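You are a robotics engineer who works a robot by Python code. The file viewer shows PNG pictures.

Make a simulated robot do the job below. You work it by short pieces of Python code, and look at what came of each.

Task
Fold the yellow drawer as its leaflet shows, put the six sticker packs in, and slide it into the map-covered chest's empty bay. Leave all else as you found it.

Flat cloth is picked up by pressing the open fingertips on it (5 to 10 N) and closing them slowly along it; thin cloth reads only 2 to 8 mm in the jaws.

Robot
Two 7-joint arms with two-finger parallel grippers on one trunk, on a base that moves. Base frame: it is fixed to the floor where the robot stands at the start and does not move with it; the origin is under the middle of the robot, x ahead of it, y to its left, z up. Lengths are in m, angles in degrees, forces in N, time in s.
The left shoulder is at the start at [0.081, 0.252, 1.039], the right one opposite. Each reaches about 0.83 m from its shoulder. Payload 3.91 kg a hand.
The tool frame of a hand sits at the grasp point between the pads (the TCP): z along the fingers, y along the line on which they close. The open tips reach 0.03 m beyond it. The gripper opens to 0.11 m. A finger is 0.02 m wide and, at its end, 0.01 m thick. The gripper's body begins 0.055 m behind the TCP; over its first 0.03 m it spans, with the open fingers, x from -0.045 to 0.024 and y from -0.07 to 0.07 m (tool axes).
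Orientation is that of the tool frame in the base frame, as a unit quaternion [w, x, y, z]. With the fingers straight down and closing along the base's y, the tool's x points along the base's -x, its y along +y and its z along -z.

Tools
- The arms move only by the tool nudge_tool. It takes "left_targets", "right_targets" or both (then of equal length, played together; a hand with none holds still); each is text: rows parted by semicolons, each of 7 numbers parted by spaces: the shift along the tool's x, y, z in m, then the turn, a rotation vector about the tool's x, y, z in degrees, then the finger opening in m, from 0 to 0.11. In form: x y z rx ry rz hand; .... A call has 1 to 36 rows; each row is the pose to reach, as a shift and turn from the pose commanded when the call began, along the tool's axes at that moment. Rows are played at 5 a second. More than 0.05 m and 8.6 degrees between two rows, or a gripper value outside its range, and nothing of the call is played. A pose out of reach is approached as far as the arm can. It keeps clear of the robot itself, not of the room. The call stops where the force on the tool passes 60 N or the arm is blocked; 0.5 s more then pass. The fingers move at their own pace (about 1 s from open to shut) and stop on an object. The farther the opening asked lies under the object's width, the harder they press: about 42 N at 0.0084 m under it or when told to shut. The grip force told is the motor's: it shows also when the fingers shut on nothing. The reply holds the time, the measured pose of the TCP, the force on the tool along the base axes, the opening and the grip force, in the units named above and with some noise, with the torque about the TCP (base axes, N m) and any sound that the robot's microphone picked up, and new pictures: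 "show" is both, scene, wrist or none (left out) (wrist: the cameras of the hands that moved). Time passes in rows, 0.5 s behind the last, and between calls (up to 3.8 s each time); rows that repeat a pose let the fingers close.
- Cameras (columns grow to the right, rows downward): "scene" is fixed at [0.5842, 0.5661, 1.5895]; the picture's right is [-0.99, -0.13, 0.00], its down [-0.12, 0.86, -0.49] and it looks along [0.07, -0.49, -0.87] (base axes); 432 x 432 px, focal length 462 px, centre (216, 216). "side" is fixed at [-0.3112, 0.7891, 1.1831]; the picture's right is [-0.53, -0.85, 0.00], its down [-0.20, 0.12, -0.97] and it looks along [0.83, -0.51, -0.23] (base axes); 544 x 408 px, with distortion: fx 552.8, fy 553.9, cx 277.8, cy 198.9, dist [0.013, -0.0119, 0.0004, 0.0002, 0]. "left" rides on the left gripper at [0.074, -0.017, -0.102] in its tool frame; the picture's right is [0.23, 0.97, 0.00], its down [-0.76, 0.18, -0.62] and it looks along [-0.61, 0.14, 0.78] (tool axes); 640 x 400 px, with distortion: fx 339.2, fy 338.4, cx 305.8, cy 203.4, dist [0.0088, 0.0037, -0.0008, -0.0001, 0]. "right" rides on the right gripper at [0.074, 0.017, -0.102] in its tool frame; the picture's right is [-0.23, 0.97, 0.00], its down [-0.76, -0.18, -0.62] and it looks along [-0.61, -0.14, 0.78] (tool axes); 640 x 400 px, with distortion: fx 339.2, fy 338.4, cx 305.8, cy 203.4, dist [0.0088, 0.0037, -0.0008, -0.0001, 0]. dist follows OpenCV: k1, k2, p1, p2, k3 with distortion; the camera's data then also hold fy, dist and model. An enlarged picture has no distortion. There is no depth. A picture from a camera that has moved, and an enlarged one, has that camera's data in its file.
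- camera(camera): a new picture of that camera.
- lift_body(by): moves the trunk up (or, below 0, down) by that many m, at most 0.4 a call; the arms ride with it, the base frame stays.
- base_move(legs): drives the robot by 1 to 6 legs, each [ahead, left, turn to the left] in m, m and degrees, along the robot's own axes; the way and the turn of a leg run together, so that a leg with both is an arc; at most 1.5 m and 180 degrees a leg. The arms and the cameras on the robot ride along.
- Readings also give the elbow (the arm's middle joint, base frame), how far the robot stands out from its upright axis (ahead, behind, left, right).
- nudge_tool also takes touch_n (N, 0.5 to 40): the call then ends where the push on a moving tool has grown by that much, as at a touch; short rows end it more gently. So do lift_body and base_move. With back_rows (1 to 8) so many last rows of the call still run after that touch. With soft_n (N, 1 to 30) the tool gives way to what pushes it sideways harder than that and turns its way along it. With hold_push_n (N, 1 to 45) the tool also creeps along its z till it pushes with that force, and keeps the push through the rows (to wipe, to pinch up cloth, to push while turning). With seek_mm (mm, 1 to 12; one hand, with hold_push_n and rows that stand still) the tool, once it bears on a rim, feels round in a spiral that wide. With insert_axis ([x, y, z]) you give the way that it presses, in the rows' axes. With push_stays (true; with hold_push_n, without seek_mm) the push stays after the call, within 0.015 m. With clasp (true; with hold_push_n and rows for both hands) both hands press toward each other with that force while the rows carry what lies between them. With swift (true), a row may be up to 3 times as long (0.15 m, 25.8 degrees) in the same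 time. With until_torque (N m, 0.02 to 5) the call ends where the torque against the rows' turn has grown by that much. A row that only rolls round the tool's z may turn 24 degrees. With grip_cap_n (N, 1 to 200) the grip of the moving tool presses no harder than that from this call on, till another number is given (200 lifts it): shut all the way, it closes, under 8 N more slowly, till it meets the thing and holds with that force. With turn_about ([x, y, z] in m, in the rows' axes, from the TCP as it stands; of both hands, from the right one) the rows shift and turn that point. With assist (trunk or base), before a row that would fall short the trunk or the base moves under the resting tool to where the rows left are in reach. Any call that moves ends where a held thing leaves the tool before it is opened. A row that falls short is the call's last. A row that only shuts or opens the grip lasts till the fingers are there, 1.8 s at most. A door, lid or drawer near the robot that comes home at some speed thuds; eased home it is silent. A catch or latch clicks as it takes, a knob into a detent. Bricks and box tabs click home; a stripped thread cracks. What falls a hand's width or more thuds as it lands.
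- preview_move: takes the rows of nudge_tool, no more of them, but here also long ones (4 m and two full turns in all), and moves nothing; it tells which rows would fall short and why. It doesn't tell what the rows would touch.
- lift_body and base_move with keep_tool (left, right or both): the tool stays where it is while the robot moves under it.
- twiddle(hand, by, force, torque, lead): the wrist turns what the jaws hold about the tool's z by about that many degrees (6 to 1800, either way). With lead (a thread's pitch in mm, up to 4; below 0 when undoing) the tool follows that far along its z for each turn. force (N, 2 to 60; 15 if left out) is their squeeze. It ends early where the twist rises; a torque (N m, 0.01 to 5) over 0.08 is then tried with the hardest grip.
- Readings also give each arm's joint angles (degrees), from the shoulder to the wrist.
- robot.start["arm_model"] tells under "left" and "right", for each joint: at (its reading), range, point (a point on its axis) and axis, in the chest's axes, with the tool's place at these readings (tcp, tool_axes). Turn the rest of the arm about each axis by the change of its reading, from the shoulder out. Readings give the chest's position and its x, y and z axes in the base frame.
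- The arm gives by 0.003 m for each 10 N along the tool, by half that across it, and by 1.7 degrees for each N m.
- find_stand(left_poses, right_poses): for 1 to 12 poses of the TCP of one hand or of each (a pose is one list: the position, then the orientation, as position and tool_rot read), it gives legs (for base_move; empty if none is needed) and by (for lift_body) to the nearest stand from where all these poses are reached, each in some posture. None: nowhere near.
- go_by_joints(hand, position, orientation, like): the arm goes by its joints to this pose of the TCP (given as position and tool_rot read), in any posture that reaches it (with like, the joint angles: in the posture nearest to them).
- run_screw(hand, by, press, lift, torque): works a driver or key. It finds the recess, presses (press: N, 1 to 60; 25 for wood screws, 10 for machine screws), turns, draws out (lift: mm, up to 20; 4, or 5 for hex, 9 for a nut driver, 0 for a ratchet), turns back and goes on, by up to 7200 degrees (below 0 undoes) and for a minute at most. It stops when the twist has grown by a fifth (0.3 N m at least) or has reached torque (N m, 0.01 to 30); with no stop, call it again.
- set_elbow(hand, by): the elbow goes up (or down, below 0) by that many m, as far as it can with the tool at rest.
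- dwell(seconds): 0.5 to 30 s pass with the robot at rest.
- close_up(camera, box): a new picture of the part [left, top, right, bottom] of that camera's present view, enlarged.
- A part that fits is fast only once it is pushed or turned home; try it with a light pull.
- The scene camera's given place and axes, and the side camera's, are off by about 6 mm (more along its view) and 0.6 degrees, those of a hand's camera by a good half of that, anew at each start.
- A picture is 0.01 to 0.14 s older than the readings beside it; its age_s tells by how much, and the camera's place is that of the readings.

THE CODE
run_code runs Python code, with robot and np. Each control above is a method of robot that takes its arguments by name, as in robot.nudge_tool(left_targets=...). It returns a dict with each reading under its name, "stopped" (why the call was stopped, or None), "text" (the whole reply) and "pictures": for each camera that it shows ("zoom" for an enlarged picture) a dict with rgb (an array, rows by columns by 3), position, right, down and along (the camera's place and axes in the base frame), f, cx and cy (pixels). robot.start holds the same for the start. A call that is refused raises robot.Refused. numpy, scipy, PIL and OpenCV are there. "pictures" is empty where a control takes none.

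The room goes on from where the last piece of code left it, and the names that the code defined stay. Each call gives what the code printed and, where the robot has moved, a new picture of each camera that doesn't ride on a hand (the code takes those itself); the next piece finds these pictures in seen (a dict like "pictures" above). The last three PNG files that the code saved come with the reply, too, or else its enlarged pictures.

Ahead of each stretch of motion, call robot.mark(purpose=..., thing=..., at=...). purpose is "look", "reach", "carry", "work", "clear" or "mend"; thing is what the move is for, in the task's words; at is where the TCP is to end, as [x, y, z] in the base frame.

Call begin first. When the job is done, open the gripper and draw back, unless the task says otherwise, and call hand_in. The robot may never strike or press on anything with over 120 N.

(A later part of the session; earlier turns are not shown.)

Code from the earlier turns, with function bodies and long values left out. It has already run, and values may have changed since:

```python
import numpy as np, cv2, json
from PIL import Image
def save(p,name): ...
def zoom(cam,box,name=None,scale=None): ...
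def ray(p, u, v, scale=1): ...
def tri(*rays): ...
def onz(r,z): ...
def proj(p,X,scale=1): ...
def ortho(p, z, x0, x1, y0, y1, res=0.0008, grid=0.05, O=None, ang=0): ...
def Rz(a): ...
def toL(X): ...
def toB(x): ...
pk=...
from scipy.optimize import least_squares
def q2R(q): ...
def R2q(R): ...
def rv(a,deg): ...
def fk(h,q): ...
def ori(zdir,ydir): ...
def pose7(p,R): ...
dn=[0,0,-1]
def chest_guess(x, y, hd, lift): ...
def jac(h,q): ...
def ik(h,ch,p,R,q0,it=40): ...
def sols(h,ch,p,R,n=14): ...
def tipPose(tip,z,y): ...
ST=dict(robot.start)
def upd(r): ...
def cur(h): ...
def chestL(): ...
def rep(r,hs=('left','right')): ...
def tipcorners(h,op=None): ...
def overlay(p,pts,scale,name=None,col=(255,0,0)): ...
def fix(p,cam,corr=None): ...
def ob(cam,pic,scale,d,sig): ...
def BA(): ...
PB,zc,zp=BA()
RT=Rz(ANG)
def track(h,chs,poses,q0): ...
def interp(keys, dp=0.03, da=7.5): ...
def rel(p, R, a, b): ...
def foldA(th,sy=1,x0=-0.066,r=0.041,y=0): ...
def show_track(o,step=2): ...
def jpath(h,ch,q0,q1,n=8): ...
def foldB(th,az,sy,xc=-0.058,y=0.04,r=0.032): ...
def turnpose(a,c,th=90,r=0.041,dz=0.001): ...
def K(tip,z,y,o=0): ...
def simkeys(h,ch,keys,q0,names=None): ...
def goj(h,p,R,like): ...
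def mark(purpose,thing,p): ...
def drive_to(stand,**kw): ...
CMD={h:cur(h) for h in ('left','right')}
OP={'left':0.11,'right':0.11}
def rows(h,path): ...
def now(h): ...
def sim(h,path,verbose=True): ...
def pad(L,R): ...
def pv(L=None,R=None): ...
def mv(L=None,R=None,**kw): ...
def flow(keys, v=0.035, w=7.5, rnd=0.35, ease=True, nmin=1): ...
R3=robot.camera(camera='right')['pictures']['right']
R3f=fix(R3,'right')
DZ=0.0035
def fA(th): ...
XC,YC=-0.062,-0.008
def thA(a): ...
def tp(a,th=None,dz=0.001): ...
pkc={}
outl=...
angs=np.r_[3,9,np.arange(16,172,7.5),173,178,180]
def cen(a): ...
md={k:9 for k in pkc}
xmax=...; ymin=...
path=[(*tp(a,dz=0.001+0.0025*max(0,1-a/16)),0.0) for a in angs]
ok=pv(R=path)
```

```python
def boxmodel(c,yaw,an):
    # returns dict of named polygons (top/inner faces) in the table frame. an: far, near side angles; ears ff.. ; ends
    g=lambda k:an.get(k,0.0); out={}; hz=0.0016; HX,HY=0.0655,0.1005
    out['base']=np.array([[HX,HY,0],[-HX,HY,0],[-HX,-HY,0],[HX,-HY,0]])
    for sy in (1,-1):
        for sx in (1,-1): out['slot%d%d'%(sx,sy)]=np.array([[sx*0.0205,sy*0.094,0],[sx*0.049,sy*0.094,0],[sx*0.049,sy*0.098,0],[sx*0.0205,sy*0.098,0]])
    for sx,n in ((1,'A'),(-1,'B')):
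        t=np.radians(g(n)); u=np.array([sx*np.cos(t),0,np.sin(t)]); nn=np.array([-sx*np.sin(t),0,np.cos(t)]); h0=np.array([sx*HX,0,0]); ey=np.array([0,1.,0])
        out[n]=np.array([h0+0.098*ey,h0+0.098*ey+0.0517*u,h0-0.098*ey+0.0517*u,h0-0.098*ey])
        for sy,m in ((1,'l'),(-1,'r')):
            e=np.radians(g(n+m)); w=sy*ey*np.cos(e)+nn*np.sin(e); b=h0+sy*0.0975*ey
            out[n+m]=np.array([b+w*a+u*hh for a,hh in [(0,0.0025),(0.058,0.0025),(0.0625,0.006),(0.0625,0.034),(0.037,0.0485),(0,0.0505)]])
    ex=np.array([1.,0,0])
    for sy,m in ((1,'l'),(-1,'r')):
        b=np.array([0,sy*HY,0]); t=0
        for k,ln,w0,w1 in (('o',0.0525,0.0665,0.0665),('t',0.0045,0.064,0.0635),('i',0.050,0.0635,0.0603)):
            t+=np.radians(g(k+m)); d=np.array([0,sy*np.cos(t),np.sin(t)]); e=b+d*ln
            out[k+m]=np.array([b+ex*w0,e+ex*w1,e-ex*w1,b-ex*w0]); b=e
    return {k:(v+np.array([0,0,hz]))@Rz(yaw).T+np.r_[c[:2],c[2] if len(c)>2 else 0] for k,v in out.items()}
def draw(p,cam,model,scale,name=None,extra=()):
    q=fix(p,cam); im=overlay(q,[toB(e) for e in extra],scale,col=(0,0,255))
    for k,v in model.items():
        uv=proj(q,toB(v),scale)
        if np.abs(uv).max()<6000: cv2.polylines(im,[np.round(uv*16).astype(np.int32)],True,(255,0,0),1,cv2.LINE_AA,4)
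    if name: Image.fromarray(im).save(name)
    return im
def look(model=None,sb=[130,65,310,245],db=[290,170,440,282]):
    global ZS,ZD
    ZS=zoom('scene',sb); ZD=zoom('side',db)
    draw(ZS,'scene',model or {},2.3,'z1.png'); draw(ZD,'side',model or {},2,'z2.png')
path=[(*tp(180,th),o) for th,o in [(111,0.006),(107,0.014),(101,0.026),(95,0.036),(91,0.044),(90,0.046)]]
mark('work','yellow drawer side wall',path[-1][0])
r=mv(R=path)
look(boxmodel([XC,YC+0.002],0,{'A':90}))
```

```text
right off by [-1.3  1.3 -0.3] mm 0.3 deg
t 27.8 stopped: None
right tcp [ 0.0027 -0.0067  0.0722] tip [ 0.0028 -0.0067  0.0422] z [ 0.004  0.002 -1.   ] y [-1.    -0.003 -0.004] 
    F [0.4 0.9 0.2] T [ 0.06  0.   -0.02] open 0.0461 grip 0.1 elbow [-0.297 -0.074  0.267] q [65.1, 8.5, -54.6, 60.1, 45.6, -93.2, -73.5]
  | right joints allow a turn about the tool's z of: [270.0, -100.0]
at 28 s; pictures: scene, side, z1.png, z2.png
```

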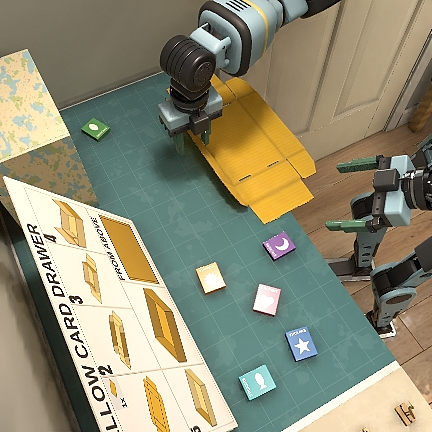

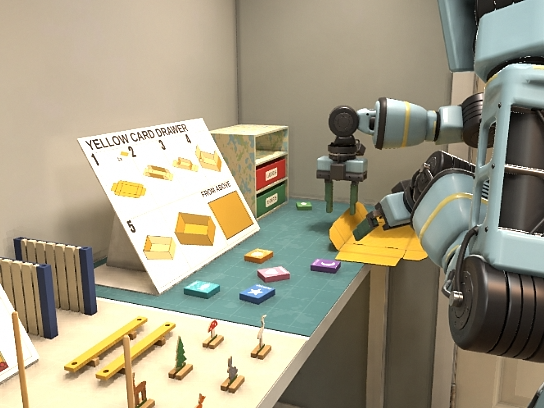

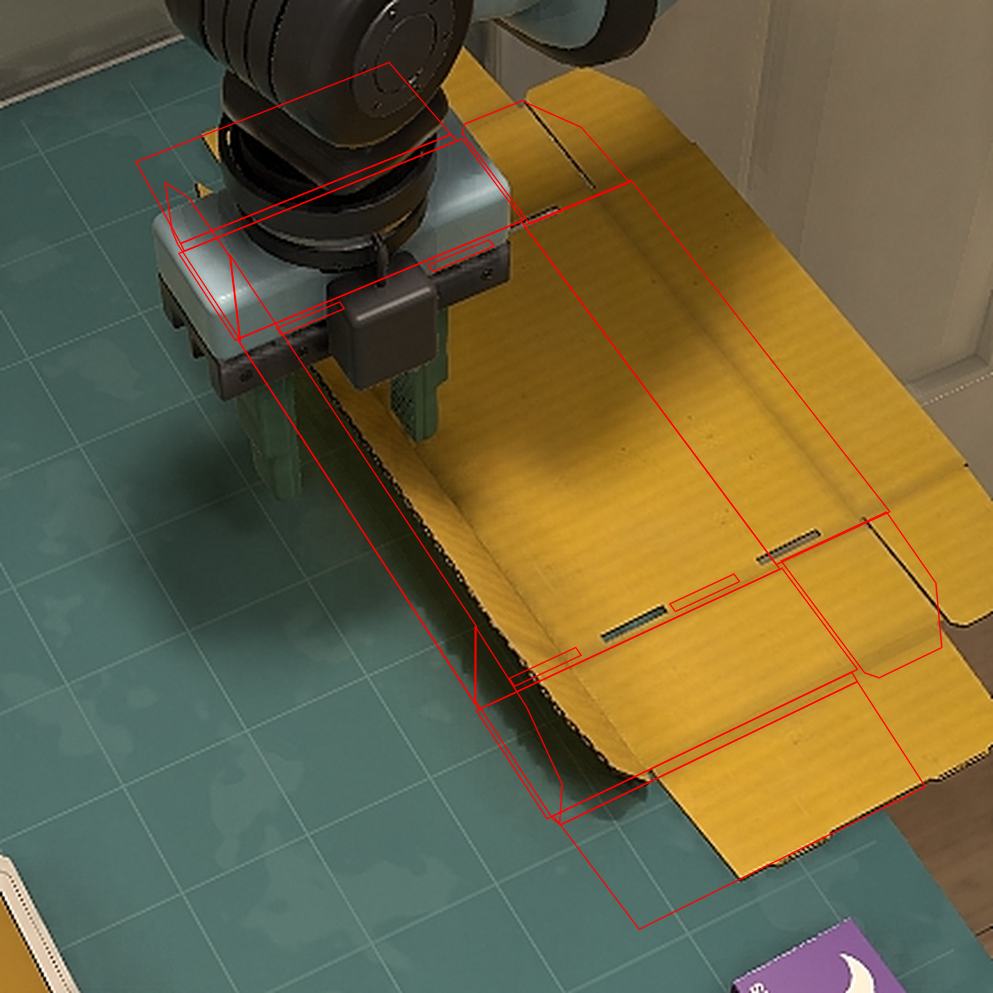

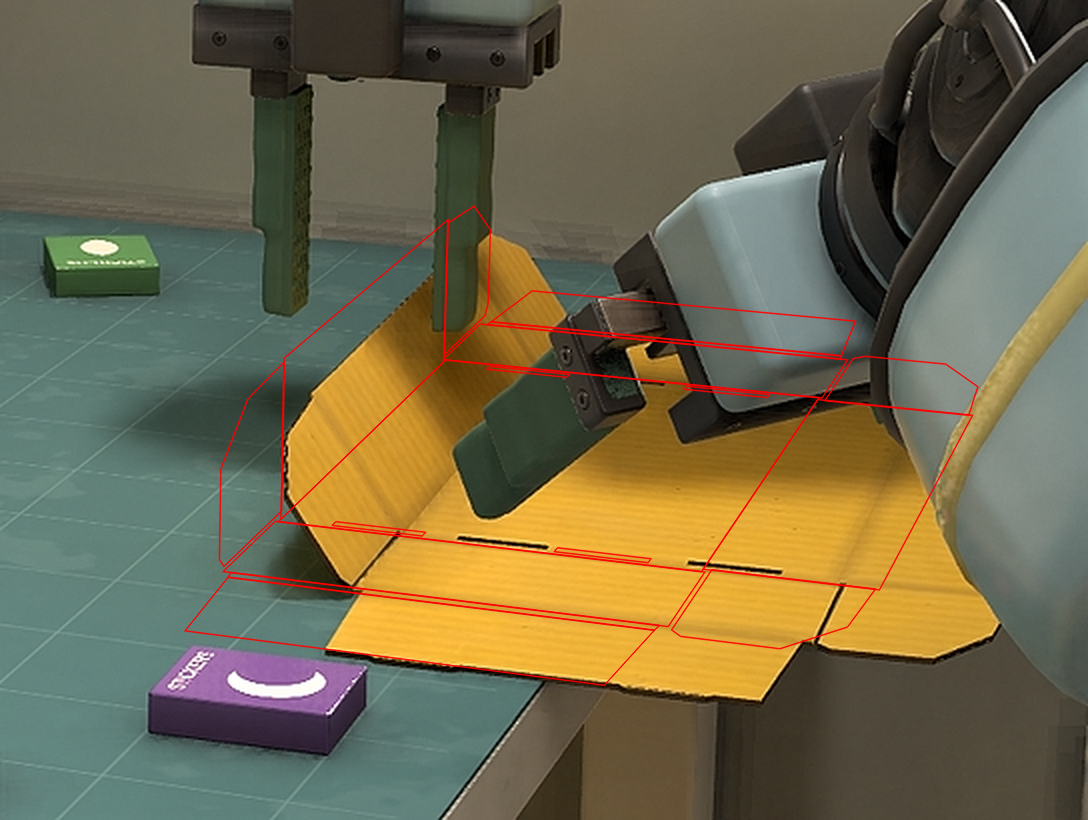

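```python
def fitbox(obs,c0,an0,free,freepose=True):
    # obs: (cam,pic,scale,poly,index or (i,j) midpoint,uv)
    def build(x):
        an=dict(an0); an.update(zip(free,x[3:])); return boxmodel(x[:2],x[2],an),an
    fx={}
    def res(x):
        m,_=build(x); out=[]
        for cam,pic,s,k,i,uv in obs:
            if id(pic) not in fx: fx[id(pic)]=fix(pic,cam)
            X=m[k][list(i)].mean(0) if isinstance(i,tuple) else m[k][i]
            out+=list(proj(fx[id(pic)],toB(X),s)[0]-uv)
        if not freepose: out+=list((x[:2]-c0[:2])*1e5)+[(x[2]-c0[2])*100]
        return np.array(out)
    s=least_squares(res,np.r_[c0,[an0[k] for k in free]],x_scale=np.r_[0.001,0.001,1,np.ones(len(free))]); m,an=build(s.x)
    print('c',s.x[:2],'yaw %.2f'%s.x[2],{k:round(float(v),1) for k,v in an.items()},'res',s.fun.round(0)); return s.x[:3],an,m
obs=[('scene',ZS,2.3,'slot11',(1,2),(603,638)),('scene',ZS,2.3,'slot11',(0,3),(666,609)),('scene',ZS,2.3,'slot-11',(0,3),(758,560)),('scene',ZS,2.3,'slot-11',(1,2),(819,533)),('scene',ZS,2.3,'il',1,(741,877)),('scene',ZS,2.3,'B',1,(967,464)),('scene',ZS,2.3,'B',2,(695,142)),
('side',ZD,2,'Al',3,(288,497)),('side',ZD,2,'Al',4,(287,437)),('side',ZD,2,'A',1,(313,395)),('side',ZD,2,'il',1,(327,648)),('side',ZD,2,'il',2,(763,698))]
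BP,AN,M=fitbox(obs,np.array([-0.1,-0.008,0]),{'A':60,'B':0},['A','B'])
look(M,sb=[140,60,330,250])
RC=robot.camera(camera='right')['pictures']['right']; draw(RC,'right',M,2,'z3.png');
```

```text
c [-0.099  -0.0077] yaw 1.50 {'A': 54.0, 'B': 0.3} res [-0.  0.  1. -3. -0.  2.  1. -2.  0.  0.  0. -1.  0.  1.  1.  1. -2. -4. -2. -2.  2.  1. -1.  3.]
at 28 s; pictures: z1.png, z2.png, z3.png
```

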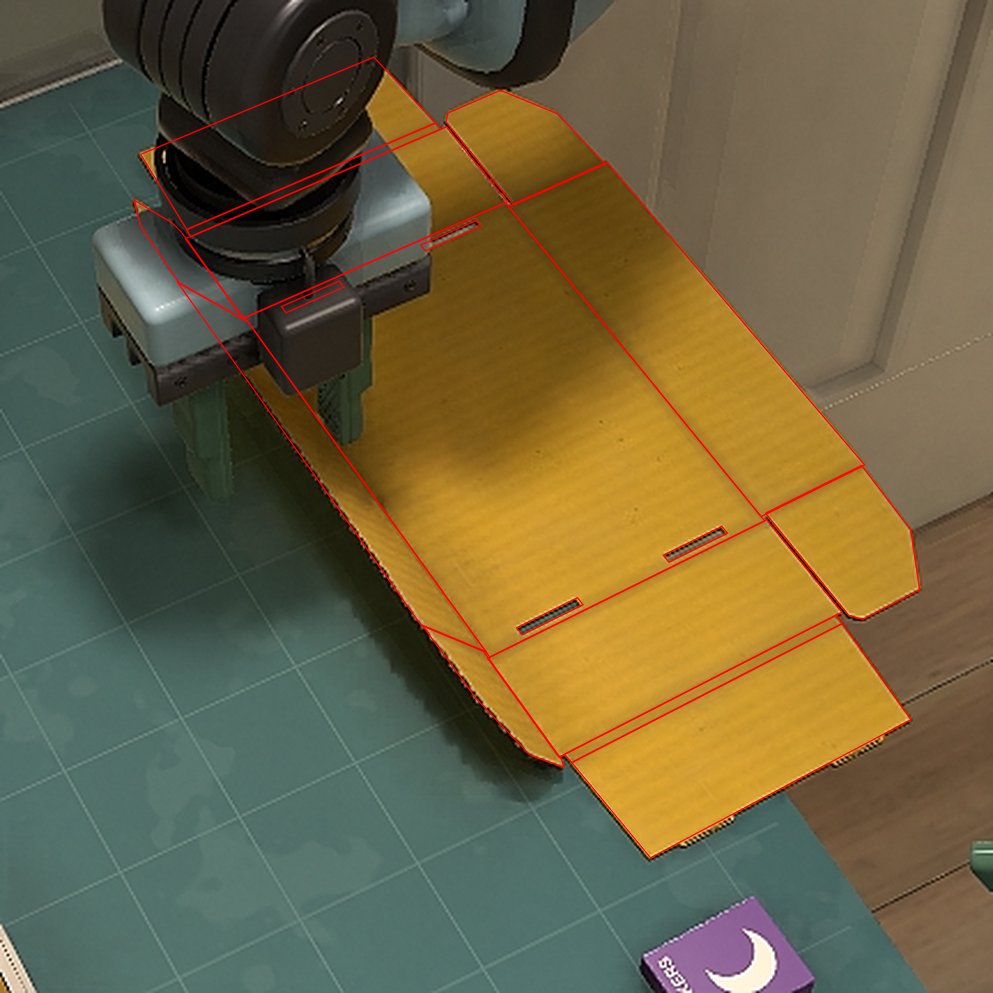

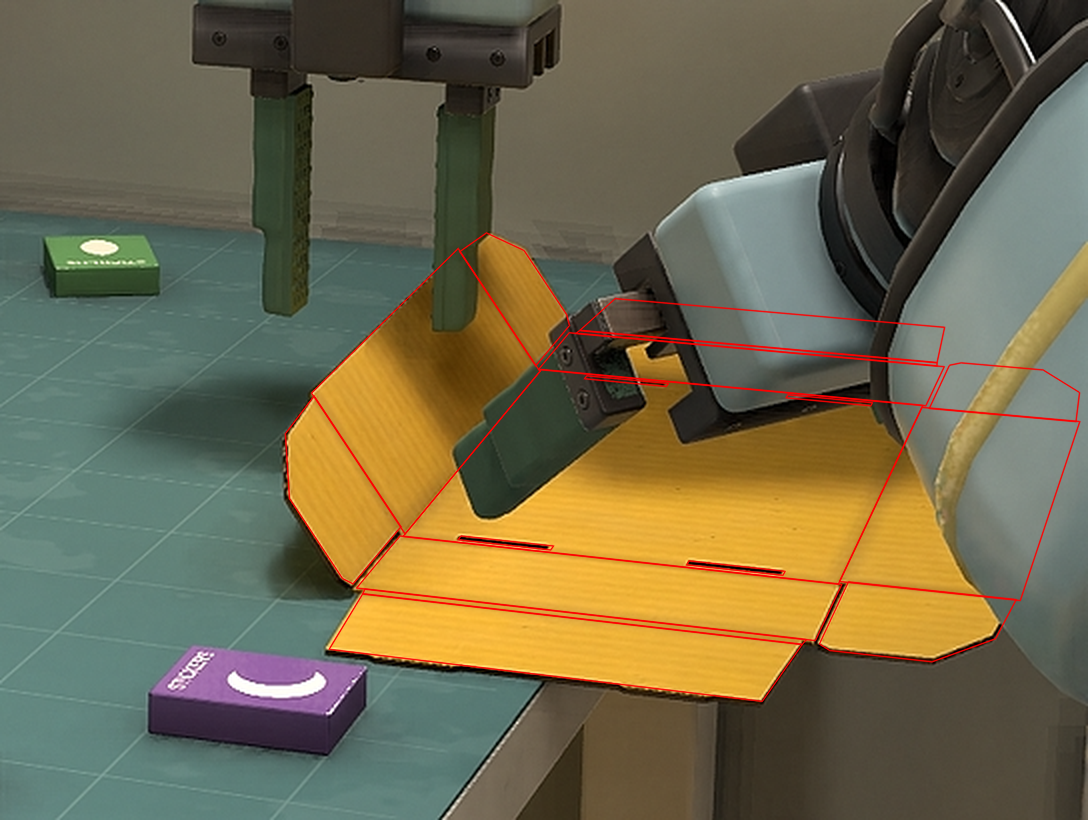

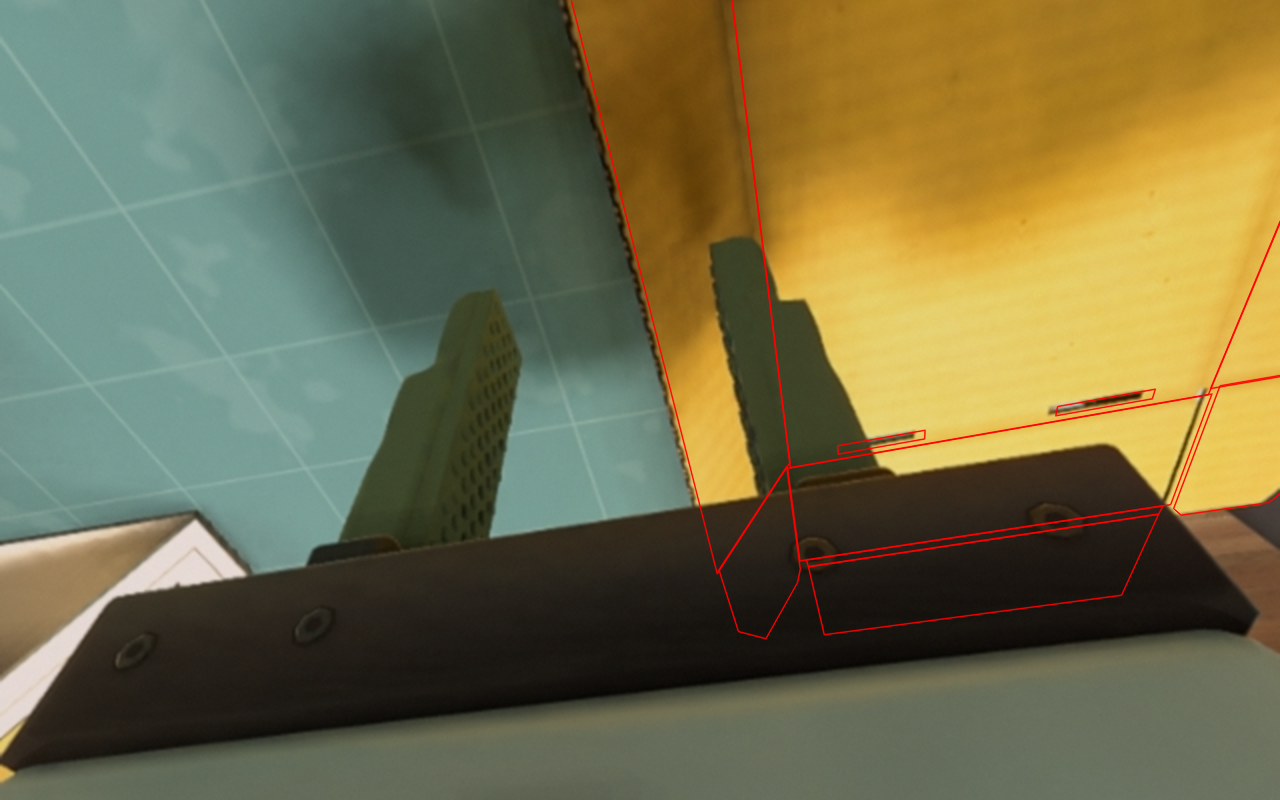

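```python
Rh=ori(dn,[-1,0,0])
def T(tip,R,o=0.0): return (np.array(tip,float)-0.03*R[:,2],R,o)
hx,hy=-0.0965,-0.052
keys=[now('right'),T([-0.002,-0.010,0.060],Rh,0.04),T([-0.06,-0.035,0.062],Rh,0.005),T([hx,hy,0.035],Rh,0.0),T([hx,hy,0.0045],Rh,0.0)]
path=flow(keys,v=0.02)
mark('reach','yellow drawer floor',path[-1][0])
if pv(R=path):
    r=mv(R=path)
    p0=CMD['right'][0]
    path=[(p0,Rh,0.0)]*4+[(p0+np.array([d,0,0]),Rh,0.0) for d in (0.003,0.009,0.017,0.025,0.031,0.036,0.038,0.038)]
    mark('work','yellow drawer floor',path[-1][0])
    r=mv(R=path,hold_push_n=14,push_stays=True)
look(boxmodel(BP[:2]+[0.038,0],BP[2],AN))
```

```text
sim right 10 rows; end q [ 52.  25. -53.  85.  46. -94. -69.] maxerr 0.0001 elbow y min -0.146 wrist y min -0.052 end elbow [-0.39 -0.14  0.22]
preview: every row is in reach
right off by [-1.3  0.8 -0.1] mm 0.19 deg
t 30.2 stopped: None
right tcp [-0.0978 -0.0512  0.0344] tip [-0.0978 -0.0512  0.0044] z [ 0.  0. -1.] y [-1.    -0.003  0.   ] 
    F [ 0.1  0.3 -0.2] T [-0.02 -0.02  0.  ] open 0.0 grip 32.1 elbow [-0.391 -0.141  0.222] q [51.8, 25.2, -53.1, 84.7, 45.9, -94.3, -69.3]
  | right joints allow a turn about the tool's z of: [250.0, -110.0]
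  (cmd reset to measured)
right off by [-1.6  1.7 -3.3] mm 0.5 deg
t 32.8 stopped: None
right tcp [-0.0601 -0.0503  0.0312] tip [-0.0603 -0.0504  0.0012] z [-0.006 -0.001 -1.   ] y [-1.    -0.006  0.006] 
    F [-9.7 -0.4 13.3] T [0.05 0.3  0.02] open 0.0 grip 32.3 elbow [-0.358 -0.12   0.231] q [56.1, 19.7, -53.7, 73.5, 45.7, -92.3, -73.2]
  | right joints allow a turn about the tool's z of: [260.0, -110.0]
at 33 s; pictures: scene, side, z1.png, z2.png
```

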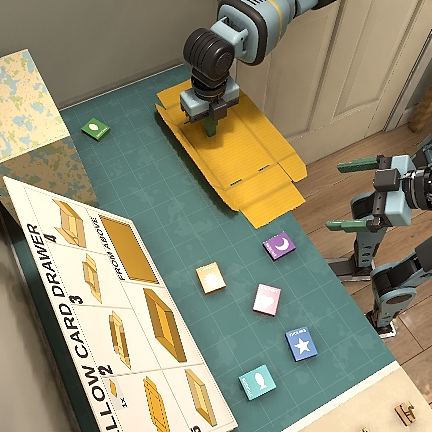

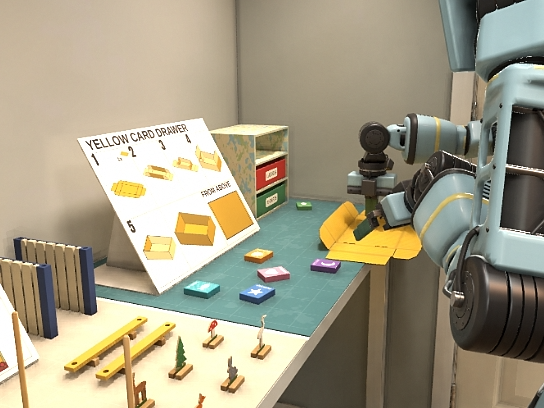

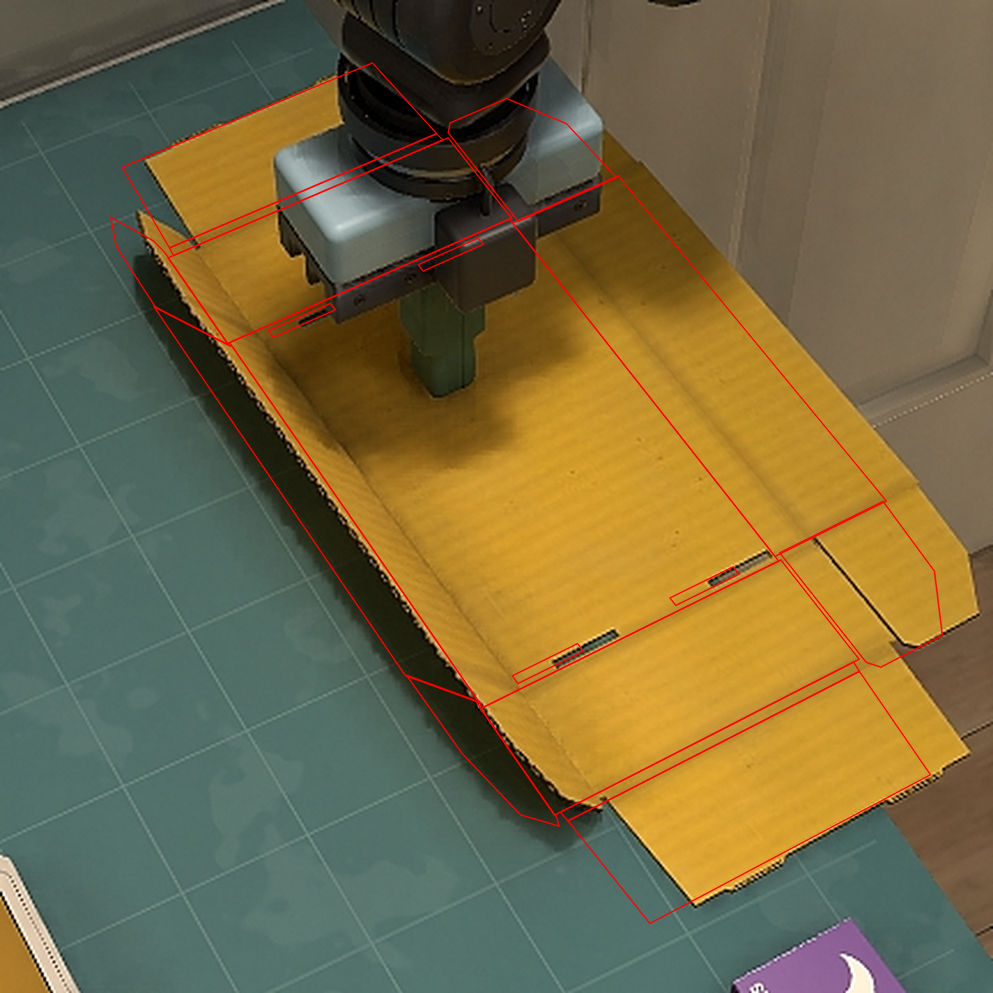

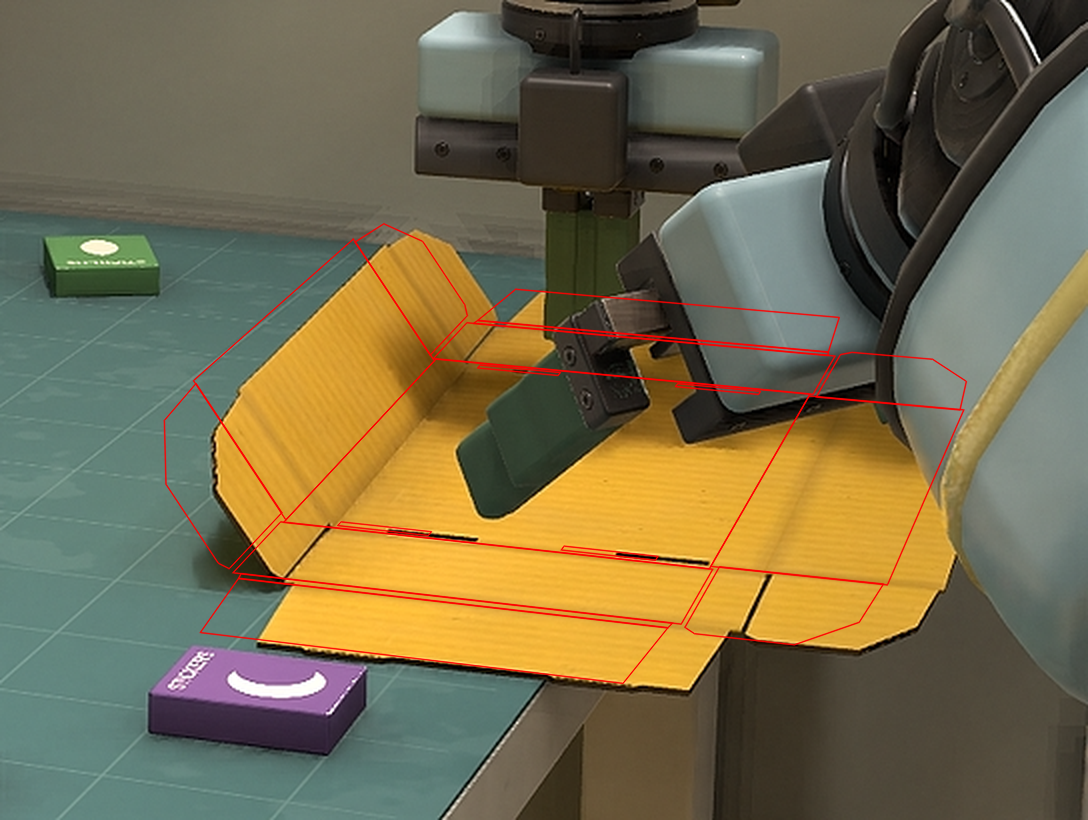

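```python
obs=[('scene',ZS,2.3,'slot11',(1,2),(554,666)),('scene',ZS,2.3,'slot11',(0,3),(618,634)),('scene',ZS,2.3,'slot-11',(0,3),(709,584)),('scene',ZS,2.3,'slot-11',(1,2),(771,553)),('scene',ZS,2.3,'il',1,(697,905)),('scene',ZS,2.3,'il',2,(969,753)),('scene',ZS,2.3,'ir',1,(146,159)),('scene',ZS,2.3,'B',1,(918,483)),('scene',ZS,2.3,'B',2,(641,161)),
('side',ZD,2,'Al',3,(216,488)),('side',ZD,2,'Al',4,(215,427)),('side',ZD,2,'A',1,(241,387)),('side',ZD,2,'il',1,(259,641)),('side',ZD,2,'il',2,(691,688))]
BP,AN,M=fitbox(obs,np.array([-0.075,-0.008,2]),AN,['A'])
def B2L(v,bp=None):
    bp=BP if bp is None else bp; return Rz(bp[2])@np.asarray(v,float)+np.r_[bp[:2],0]
Rh=Rz(BP[2])@ori(dn,[-1,0,0])
tgt=B2L([0.0,-0.045,0]); print(tgt)
p0=cur('right')[0]
path=[(p0+np.array([-0.003,0,0.007]),Rh,0.0),T(tgt+[0.004,0,0.009],Rh),T(tgt+[0.001,0,0.006],Rh),T(tgt+[0.001,0,0.004],Rh)]
mark('mend','yellow drawer floor',path[-1][0])
r=mv(R=path)
r=mv(R=[now('right')]*4,hold_push_n=15,push_stays=True)
look(M)
```

```text
c [-0.0752 -0.0071] yaw 2.56 {'A': 54.2, 'B': 0.3} res [-0. -1. -0. -2. -0.  1. -1. -0. -1. -0.  1. -0.  0.  2. -0. -1.  0.  2.  3.  4. -0.  0. -0. -0. -0.  1. -3.  3.]
[-0.0732 -0.0521  0.    ]
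right off by [ 1.6  0.2 -3.2] mm 0.49 deg
t 33.9 stopped: None
right tcp [-0.0706 -0.0518  0.0308] tip [-0.0703 -0.0519  0.0008] z [ 0.007 -0.001 -1.   ] y [-0.999 -0.04  -0.007] 
    F [-1.5 -1.   6.4] T [-0.01  0.04 -0.04] open 0.0 grip 32.8 elbow [-0.368 -0.129  0.229] q [54.8, 21.8, -53.7, 77.1, 46.0, -92.0, -74.1]
  | right joints allow a turn about the tool's z of: [260.0, -110.0]
  (cmd reset to measured)
right off by [ 1.7  0.3 -3.3] mm 0.49 deg
t 34.9 stopped: None
right tcp [-0.0705 -0.0518  0.0307] tip [-0.0703 -0.0518  0.0007] z [ 0.007 -0.001 -1.   ] y [-0.999 -0.04  -0.007] 
    F [-4.2 -0.9 15.8] T [-0.04  0.09 -0.07] open 0.0 grip 32.5 elbow [-0.368 -0.128  0.228] q [54.9, 21.7, -53.7, 76.8, 45.9, -92.0, -74.2]
  | right joints allow a turn about the tool's z of: [260.0, -110.0]
at 35 s; pictures: scene, side, z1.png, z2.png
```

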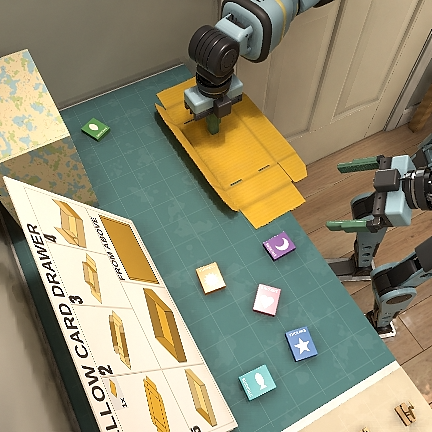

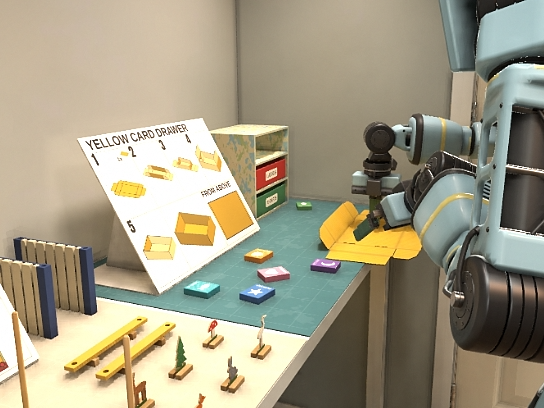

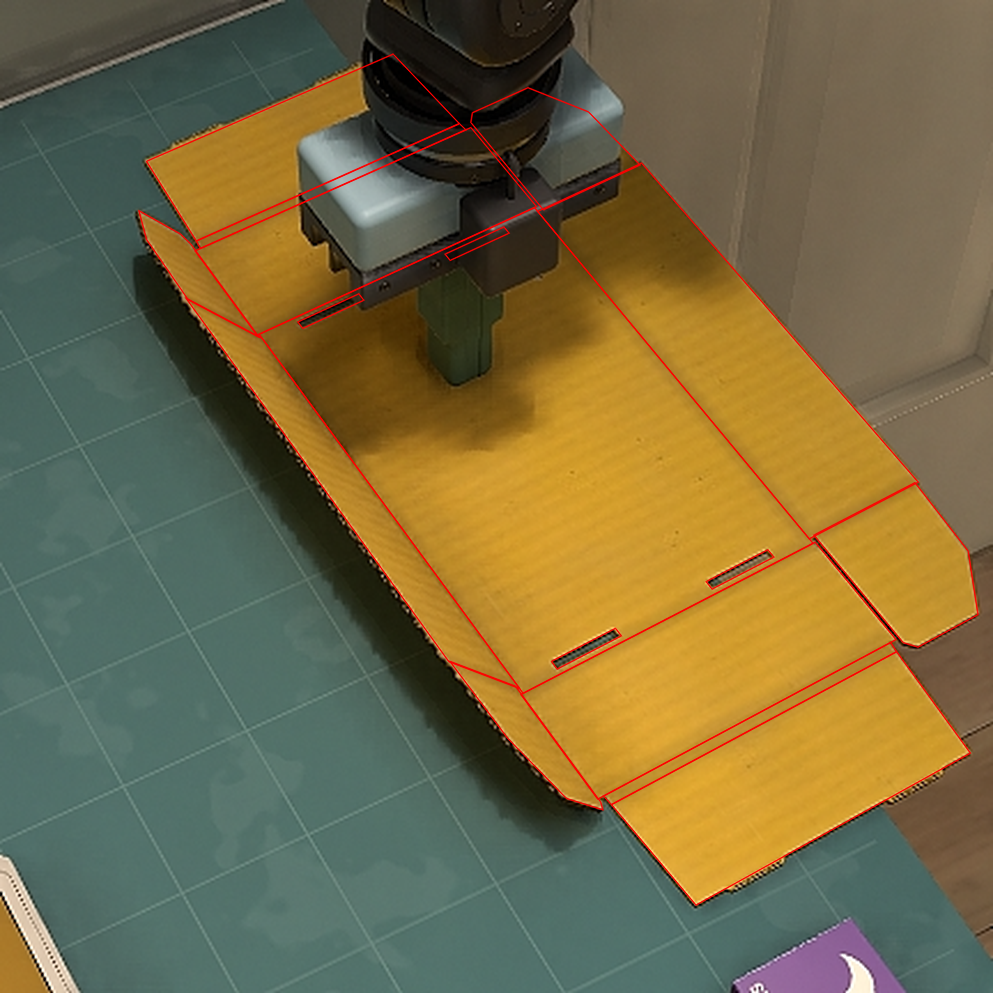

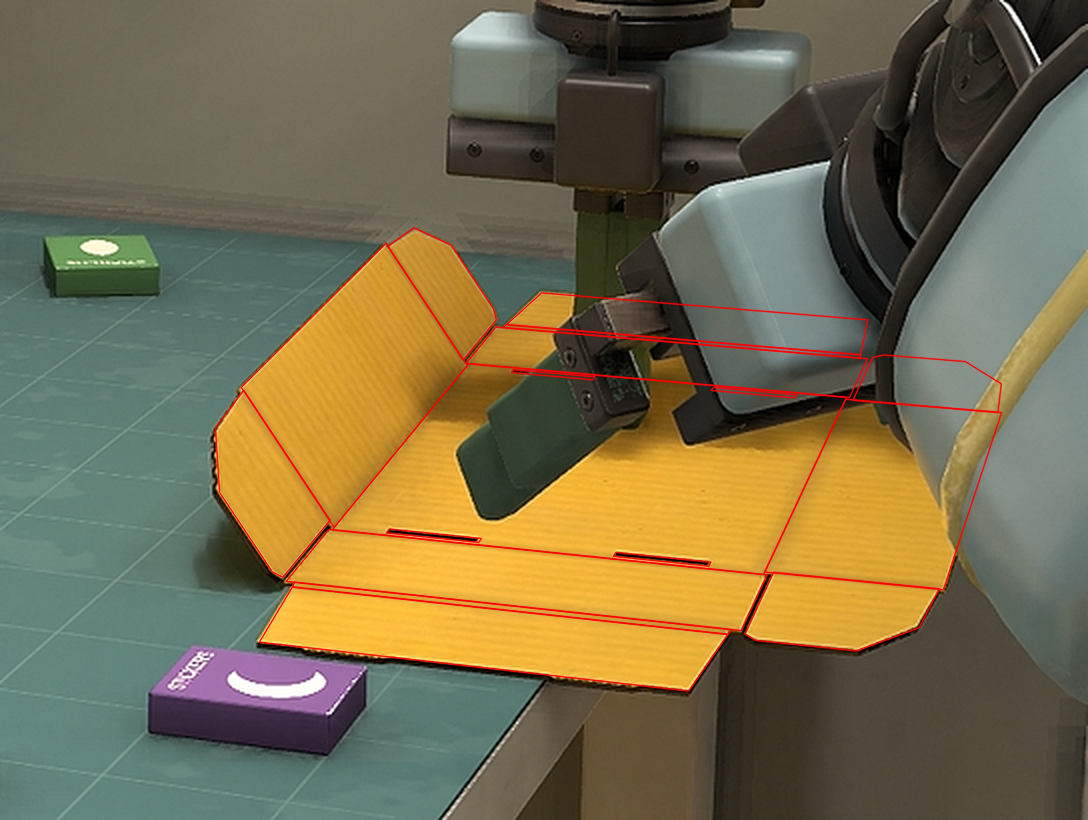

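```python
from scipy.spatial import cKDTree
def resetcmd(h):
    p,R=cur(h); F=np.array(ST[h+'_contact_force'])@RT
    if np.linalg.norm(F)>3:
        Ft=R.T@F; p=p-R@(Ft*np.array([0.00015,0.00015,0.0003]))
    CMD[h]=(p,R)
_mv=mv
def mv(L=None,R=None,**kw):
    r=_mv(L,R,**kw)
    for h,P in (('left',L),('right',R)):
        if P and (r['stopped'] or 'hold_push_n' in kw or 'soft_n' in kw): resetcmd(h)
    return r
resetcmd('right'); print(CMD['right'][0])
def boxpts(x0,x1,y0,y1,z0,z1,d):
    g=[np.linspace(a,b,max(2,int(np.ceil((b-a)/d))+1)) for a,b in ((x0,x1),(y0,y1),(z0,z1))]
    P=np.stack(np.meshgrid(*g,indexing='ij'),-1).reshape(-1,3)
    m=(np.isclose(P[:,0],x0)|np.isclose(P[:,0],x1)|np.isclose(P[:,1],y0)|np.isclose(P[:,1],y1)|np.isclose(P[:,2],z0)|np.isclose(P[:,2],z1)); return P[m]
F1=np.r_[boxpts(-0.01,0.01,0,0.01,0,0.03,0.002),boxpts(-0.01,0.01,0,0.015,-0.055,0,0.003)]
cyl=np.array([[0.045*np.cos(a),0.045*np.sin(a),z] for a in np.linspace(0,6.28,24) for z in np.arange(-0.16,-0.1,0.01)])
sph=np.array([[0.062*np.cos(a)*np.cos(b),0.062*np.sin(a)*np.cos(b),-0.19+0.062*np.sin(b)] for a in np.linspace(0,6.28,20) for b in np.linspace(-1.5,1.5,10)])
def body(h):
    s=-1 if h=='left' else 1
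    return np.r_[boxpts(-0.024,0.024,-0.07,0.07,-0.105,-0.055,0.008),boxpts(-0.046,-0.024,-0.022,0.022,-0.115,-0.07,0.008),boxpts(0.062,0.104,s*0.017-0.02,s*0.017+0.02,-0.135,-0.093,0.008),cyl,sph]
BODY={h:body(h) for h in ('left','right')}
def fingers(o): return F1+[0,o/2,0],(F1+[0,o/2,0])*[1,-1,1]
def cloud(h,p,R,o,part='all'):
    f=np.r_[fingers(o)]; P={'all':np.r_[f,BODY[h]],'f':f,'b':BODY[h]}[part]; return P@R.T+p
def polypts(v,d=0.003):
    # dense points on a planar polygon
    o=v[0]; e1=(v[1]-o)/np.linalg.norm(v[1]-o); n=np.cross(v[1]-o,v[-1]-o); n/=np.linalg.norm(n); e2=np.cross(n,e1); q=np.c_[(v-o)@e1,(v-o)@e2].astype(np.float32)
    G=np.stack(np.meshgrid(np.arange(q[:,0].min(),q[:,0].max(),d),np.arange(q[:,1].min(),q[:,1].max(),d)),-1).reshape(-1,2)
    G=np.array([g for g in G if cv2.pointPolygonTest(q,(float(g[0]),float(g[1])),False)>=0]).reshape(-1,2)
    E=np.concatenate([np.linspace(a,b,int(np.linalg.norm(b-a)/0.002)+2) for a,b in zip(v,np.roll(v,-1,0))])
    return np.r_[o+G[:,:1]*e1+G[:,1:]*e2,E]
def clear(h,path,other=None,panels=None,skip=()):
    oh='right' if h=='left' else 'left'; ot=cKDTree(cloud(oh,*(other or (*cur(oh),OP[oh]))))
    res={'hand':9,'table':9,'wall':9}; trees={k:cKDTree(polypts(v)) for k,v in (panels or {}).items() if not k.startswith('slot') and k not in skip}
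    fine=interp([now(h)]+list(path),0.006,3) if True else path
    for p,R,o in fine:
        P=cloud(h,p,R,o); res['hand']=min(res['hand'],ot.query(P[::3])[0].min())
        res['table']=min(res['table'],np.maximum(P[:,2],-0.105-P[:,0]).min()); res['wall']=min(res['wall'],P[:,1].min()+0.27)
        for k,t in trees.items(): res[k]=min(res.get(k,9),t.query(P,distance_upper_bound=0.03)[0].min())
    print('clearance',{k:round(float(v),3) for k,v in res.items() if v<0.2}); return res
def pushpose(hinge,u,n,along,R,r0,rmax,o=0.0,th=0.0016):
    # put the fingertip centre at radius r0 behind a panel (u radial, n inner normal), just touching it
    f=(np.r_[fingers(o)]-[0,0,0.03])@R.T; m=(f@u+r0<=rmax)&(f@u+r0>=0)
    return hinge+along+u*r0-n*((f[m]@n).max()+th)
def sidepose(sx,th,R,y,r0):
    t=np.radians(th); Q=Rz(BP[2]); u=Q@np.array([sx*np.cos(t),0,np.sin(t)]); n=Q@np.array([-sx*np.sin(t),0,np.cos(t)])
    return T(pushpose(B2L([sx*0.0655,0,0.0014]),u,n,Q@np.array([0,y,0]),R,r0,0.0517),R)
RLB=ori([0.6,-0.55,-0.58],[0.676,0.737,0])
def rB(th): return float(np.interp(th,[0,45,90,150,180],[0.044,0.036,0.033,0.036,0.038]))
arc=[sidepose(-1,t,RLB,0.06,rB(t)) for t in [-6,3,14,28,43,58,73,88,103,118,131,141,146,148]]
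for t,a in zip([-6,3,14,28,43,58,73,88,103,118,131,141,146,148],arc):
    m=boxmodel(BP[:2],BP[2],{'A':54,'B':max(t,0)}); Pb=cloud('left',*a,'b'); tr=cKDTree(np.r_[polypts(m['B']),polypts(m['Bl'])])
    print(t,(a[0]+0.03*RLB[:,2]).round(4),'body-B %.3f'%tr.query(Pb)[0].min())
tip0=arc[0][0]+0.03*RLB[:,2]
app=flow([now('left'),T([-0.21,0.15,0.04],RLB,0.03),T(tip0+[-0.04,0.02,0.0],RLB,0.0),T(tip0+[-0.015,0.005,-0.006],RLB,0.0)],v=0.03)
clear('left',app+arc[:1],panels=M); clear('left',app+arc); pv(L=app+arc)
```

```text
[-0.0698 -0.0516  0.026 ]
-6 [-0.1832  0.0481 -0.0395] body-B 0.009
3 [-0.1882  0.0479 -0.0265] body-B 0.018
14 [-0.1898  0.0478 -0.0136] body-B 0.023
28 [-0.1868  0.048   0.0026] body-B 0.028
43 [-0.1807  0.0482  0.0146] body-B 0.030
58 [-0.1749  0.0485  0.023 ] body-B 0.032
73 [-0.1673  0.0488  0.0298] body-B 0.034
88 [-0.1575  0.0493  0.0341] body-B 0.036
103 [-0.1461  0.0498  0.0366] body-B 0.038
118 [-0.1343  0.0503  0.0356] body-B 0.038
131 [-0.1273  0.0506  0.0339] body-B 0.040
141 [-0.1219  0.0509  0.0314] body-B 0.042
146 [-0.1193  0.051   0.0297] body-B 0.042
148 [-0.1182  0.051   0.029 ] body-B 0.042
clearance {'hand': 0.135, 'table': 0.053, 'B': 0.005, 'Bl': 0.006}
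clearance {'hand': 0.081, 'table': 0.021}
sim left 25 rows; end q [ 13.  -5. -48.  98. -30. -55.  34.] maxerr 0.0003 elbow y min 0.460 wrist y min 0.169 end elbow [-0.35  0.46  0.12]
preview: every row is in reach
at 35 s; pictures: scene, side
```

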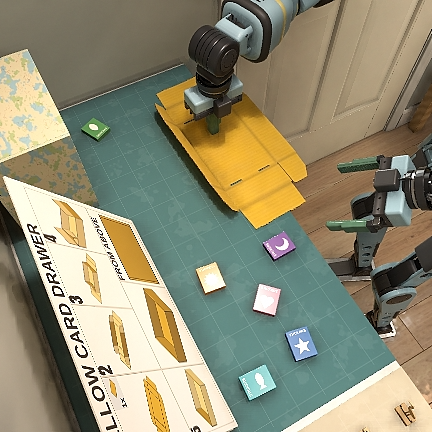

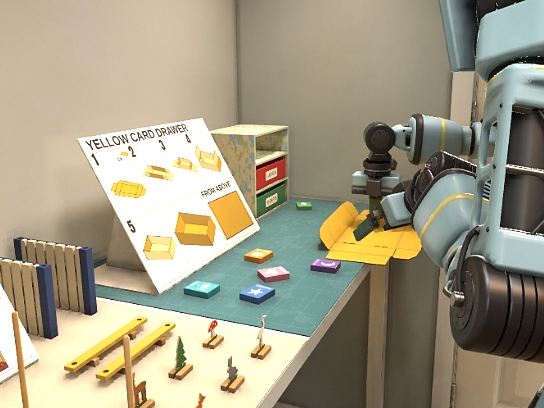

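```python
def rB(th): return float(np.interp(th,[0,45,90,150,180],[0.050,0.038,0.034,0.036,0.038]))
arc=[sidepose(-1,t,RLB,0.06,rB(t)) for t in [-6,4,16,30,45,60,75,90,105,120,133,142,147,148]]
tip0=arc[0][0]+0.03*RLB[:,2]; print(tip0)
app=flow([now('left'),T([-0.215,0.15,0.04],RLB,0.03),T(tip0+[-0.035,0.02,0.0],RLB,0.0),T(tip0+[-0.012,0.005,-0.006],RLB,0.0)],v=0.03)
c=clear('left',app+arc[:1],panels=M)
mark('reach','yellow drawer side wall',app[-1][0])
if c['B']>0.003 and c.get('Bl',1)>0.004 and pv(L=app+arc):
    mark('work','yellow drawer side wall',arc[-1][0])
    r=mv(L=app+arc); rep(r,('right',))
    look(boxmodel(BP[:2],BP[2],{'A':54,'B':148}))
    import shutil; shutil.copy('z1.png','z3.png')
    back=[sidepose(-1,t,RLB,0.06,rB(t)) for t in [144,134,120,105,90,76,64,54,48]]
    r=mv(L=back)
    look(boxmodel(BP[:2],BP[2],{'A':54,'B':90}))
```

```text
[-0.1899  0.0478 -0.0328]
clearance {'hand': 0.138, 'table': 0.055, 'B': 0.005, 'Bl': 0.009}
sim left 24 rows; end q [ 12.  -5. -48.  98. -30. -55.  33.] maxerr 0.0003 elbow y min 0.460 wrist y min 0.169 end elbow [-0.35  0.46  0.12]
preview: every row is in reach
left off by [-1.7 -0.7  2. ] mm 0.39 deg
t 41.1 stopped: None
left tcp [-0.1379  0.0668  0.0484] tip [-0.1198  0.0502  0.0311] z [ 0.603 -0.553 -0.575] y [ 0.675  0.738 -0.002] 
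    F [-5.5 -0.2  0.1] T [ 0.01  0.1  -0.04] open 0.0 grip 32.5 elbow [-0.221  0.481  0.141] q [34.4, 7.1, -73.4, 98.3, -21.4, -67.3, 61.6]
  | left joints allow a turn about the tool's z of: [230.0, -50.0]
t 41.1 stopped: None
right tcp [-0.0695 -0.052   0.0331] tip [-0.0693 -0.052   0.0031] z [ 0.009  0.    -1.   ] y [-0.999 -0.035 -0.009] 
    F [-2.4  0.6 14.8] T [-0.02  0.07 -0.07] open 0.0 grip 32.4 elbow [-0.369 -0.129  0.228] q [54.9, 21.6, -53.7, 76.6, 45.9, -91.8, -74.1]
  | left joints allow a turn about the tool's z of: [230.0, -50.0]
left off by [ 1.2 -0.4  1.7] mm 0.46 deg
t 43.2 stopped: None
left tcp [-0.1967  0.0644  0.0383] tip [-0.1785  0.0479  0.021 ] z [ 0.607 -0.549 -0.575] y [0.673 0.74  0.003] 
    F [-0.6 -0.1  0.2] T [-0.05  0.01  0.02] open 0.0 grip 32.9 elbow [-0.258  0.47   0.129] q [29.5, 3.8, -77.8, 98.2, -28.8, -71.1, 64.6]
  | left joints allow a turn about the tool's z of: [220.0, -30.0]
at 43 s; pictures: scene, side, z3.png, z1.png, z2.png
```

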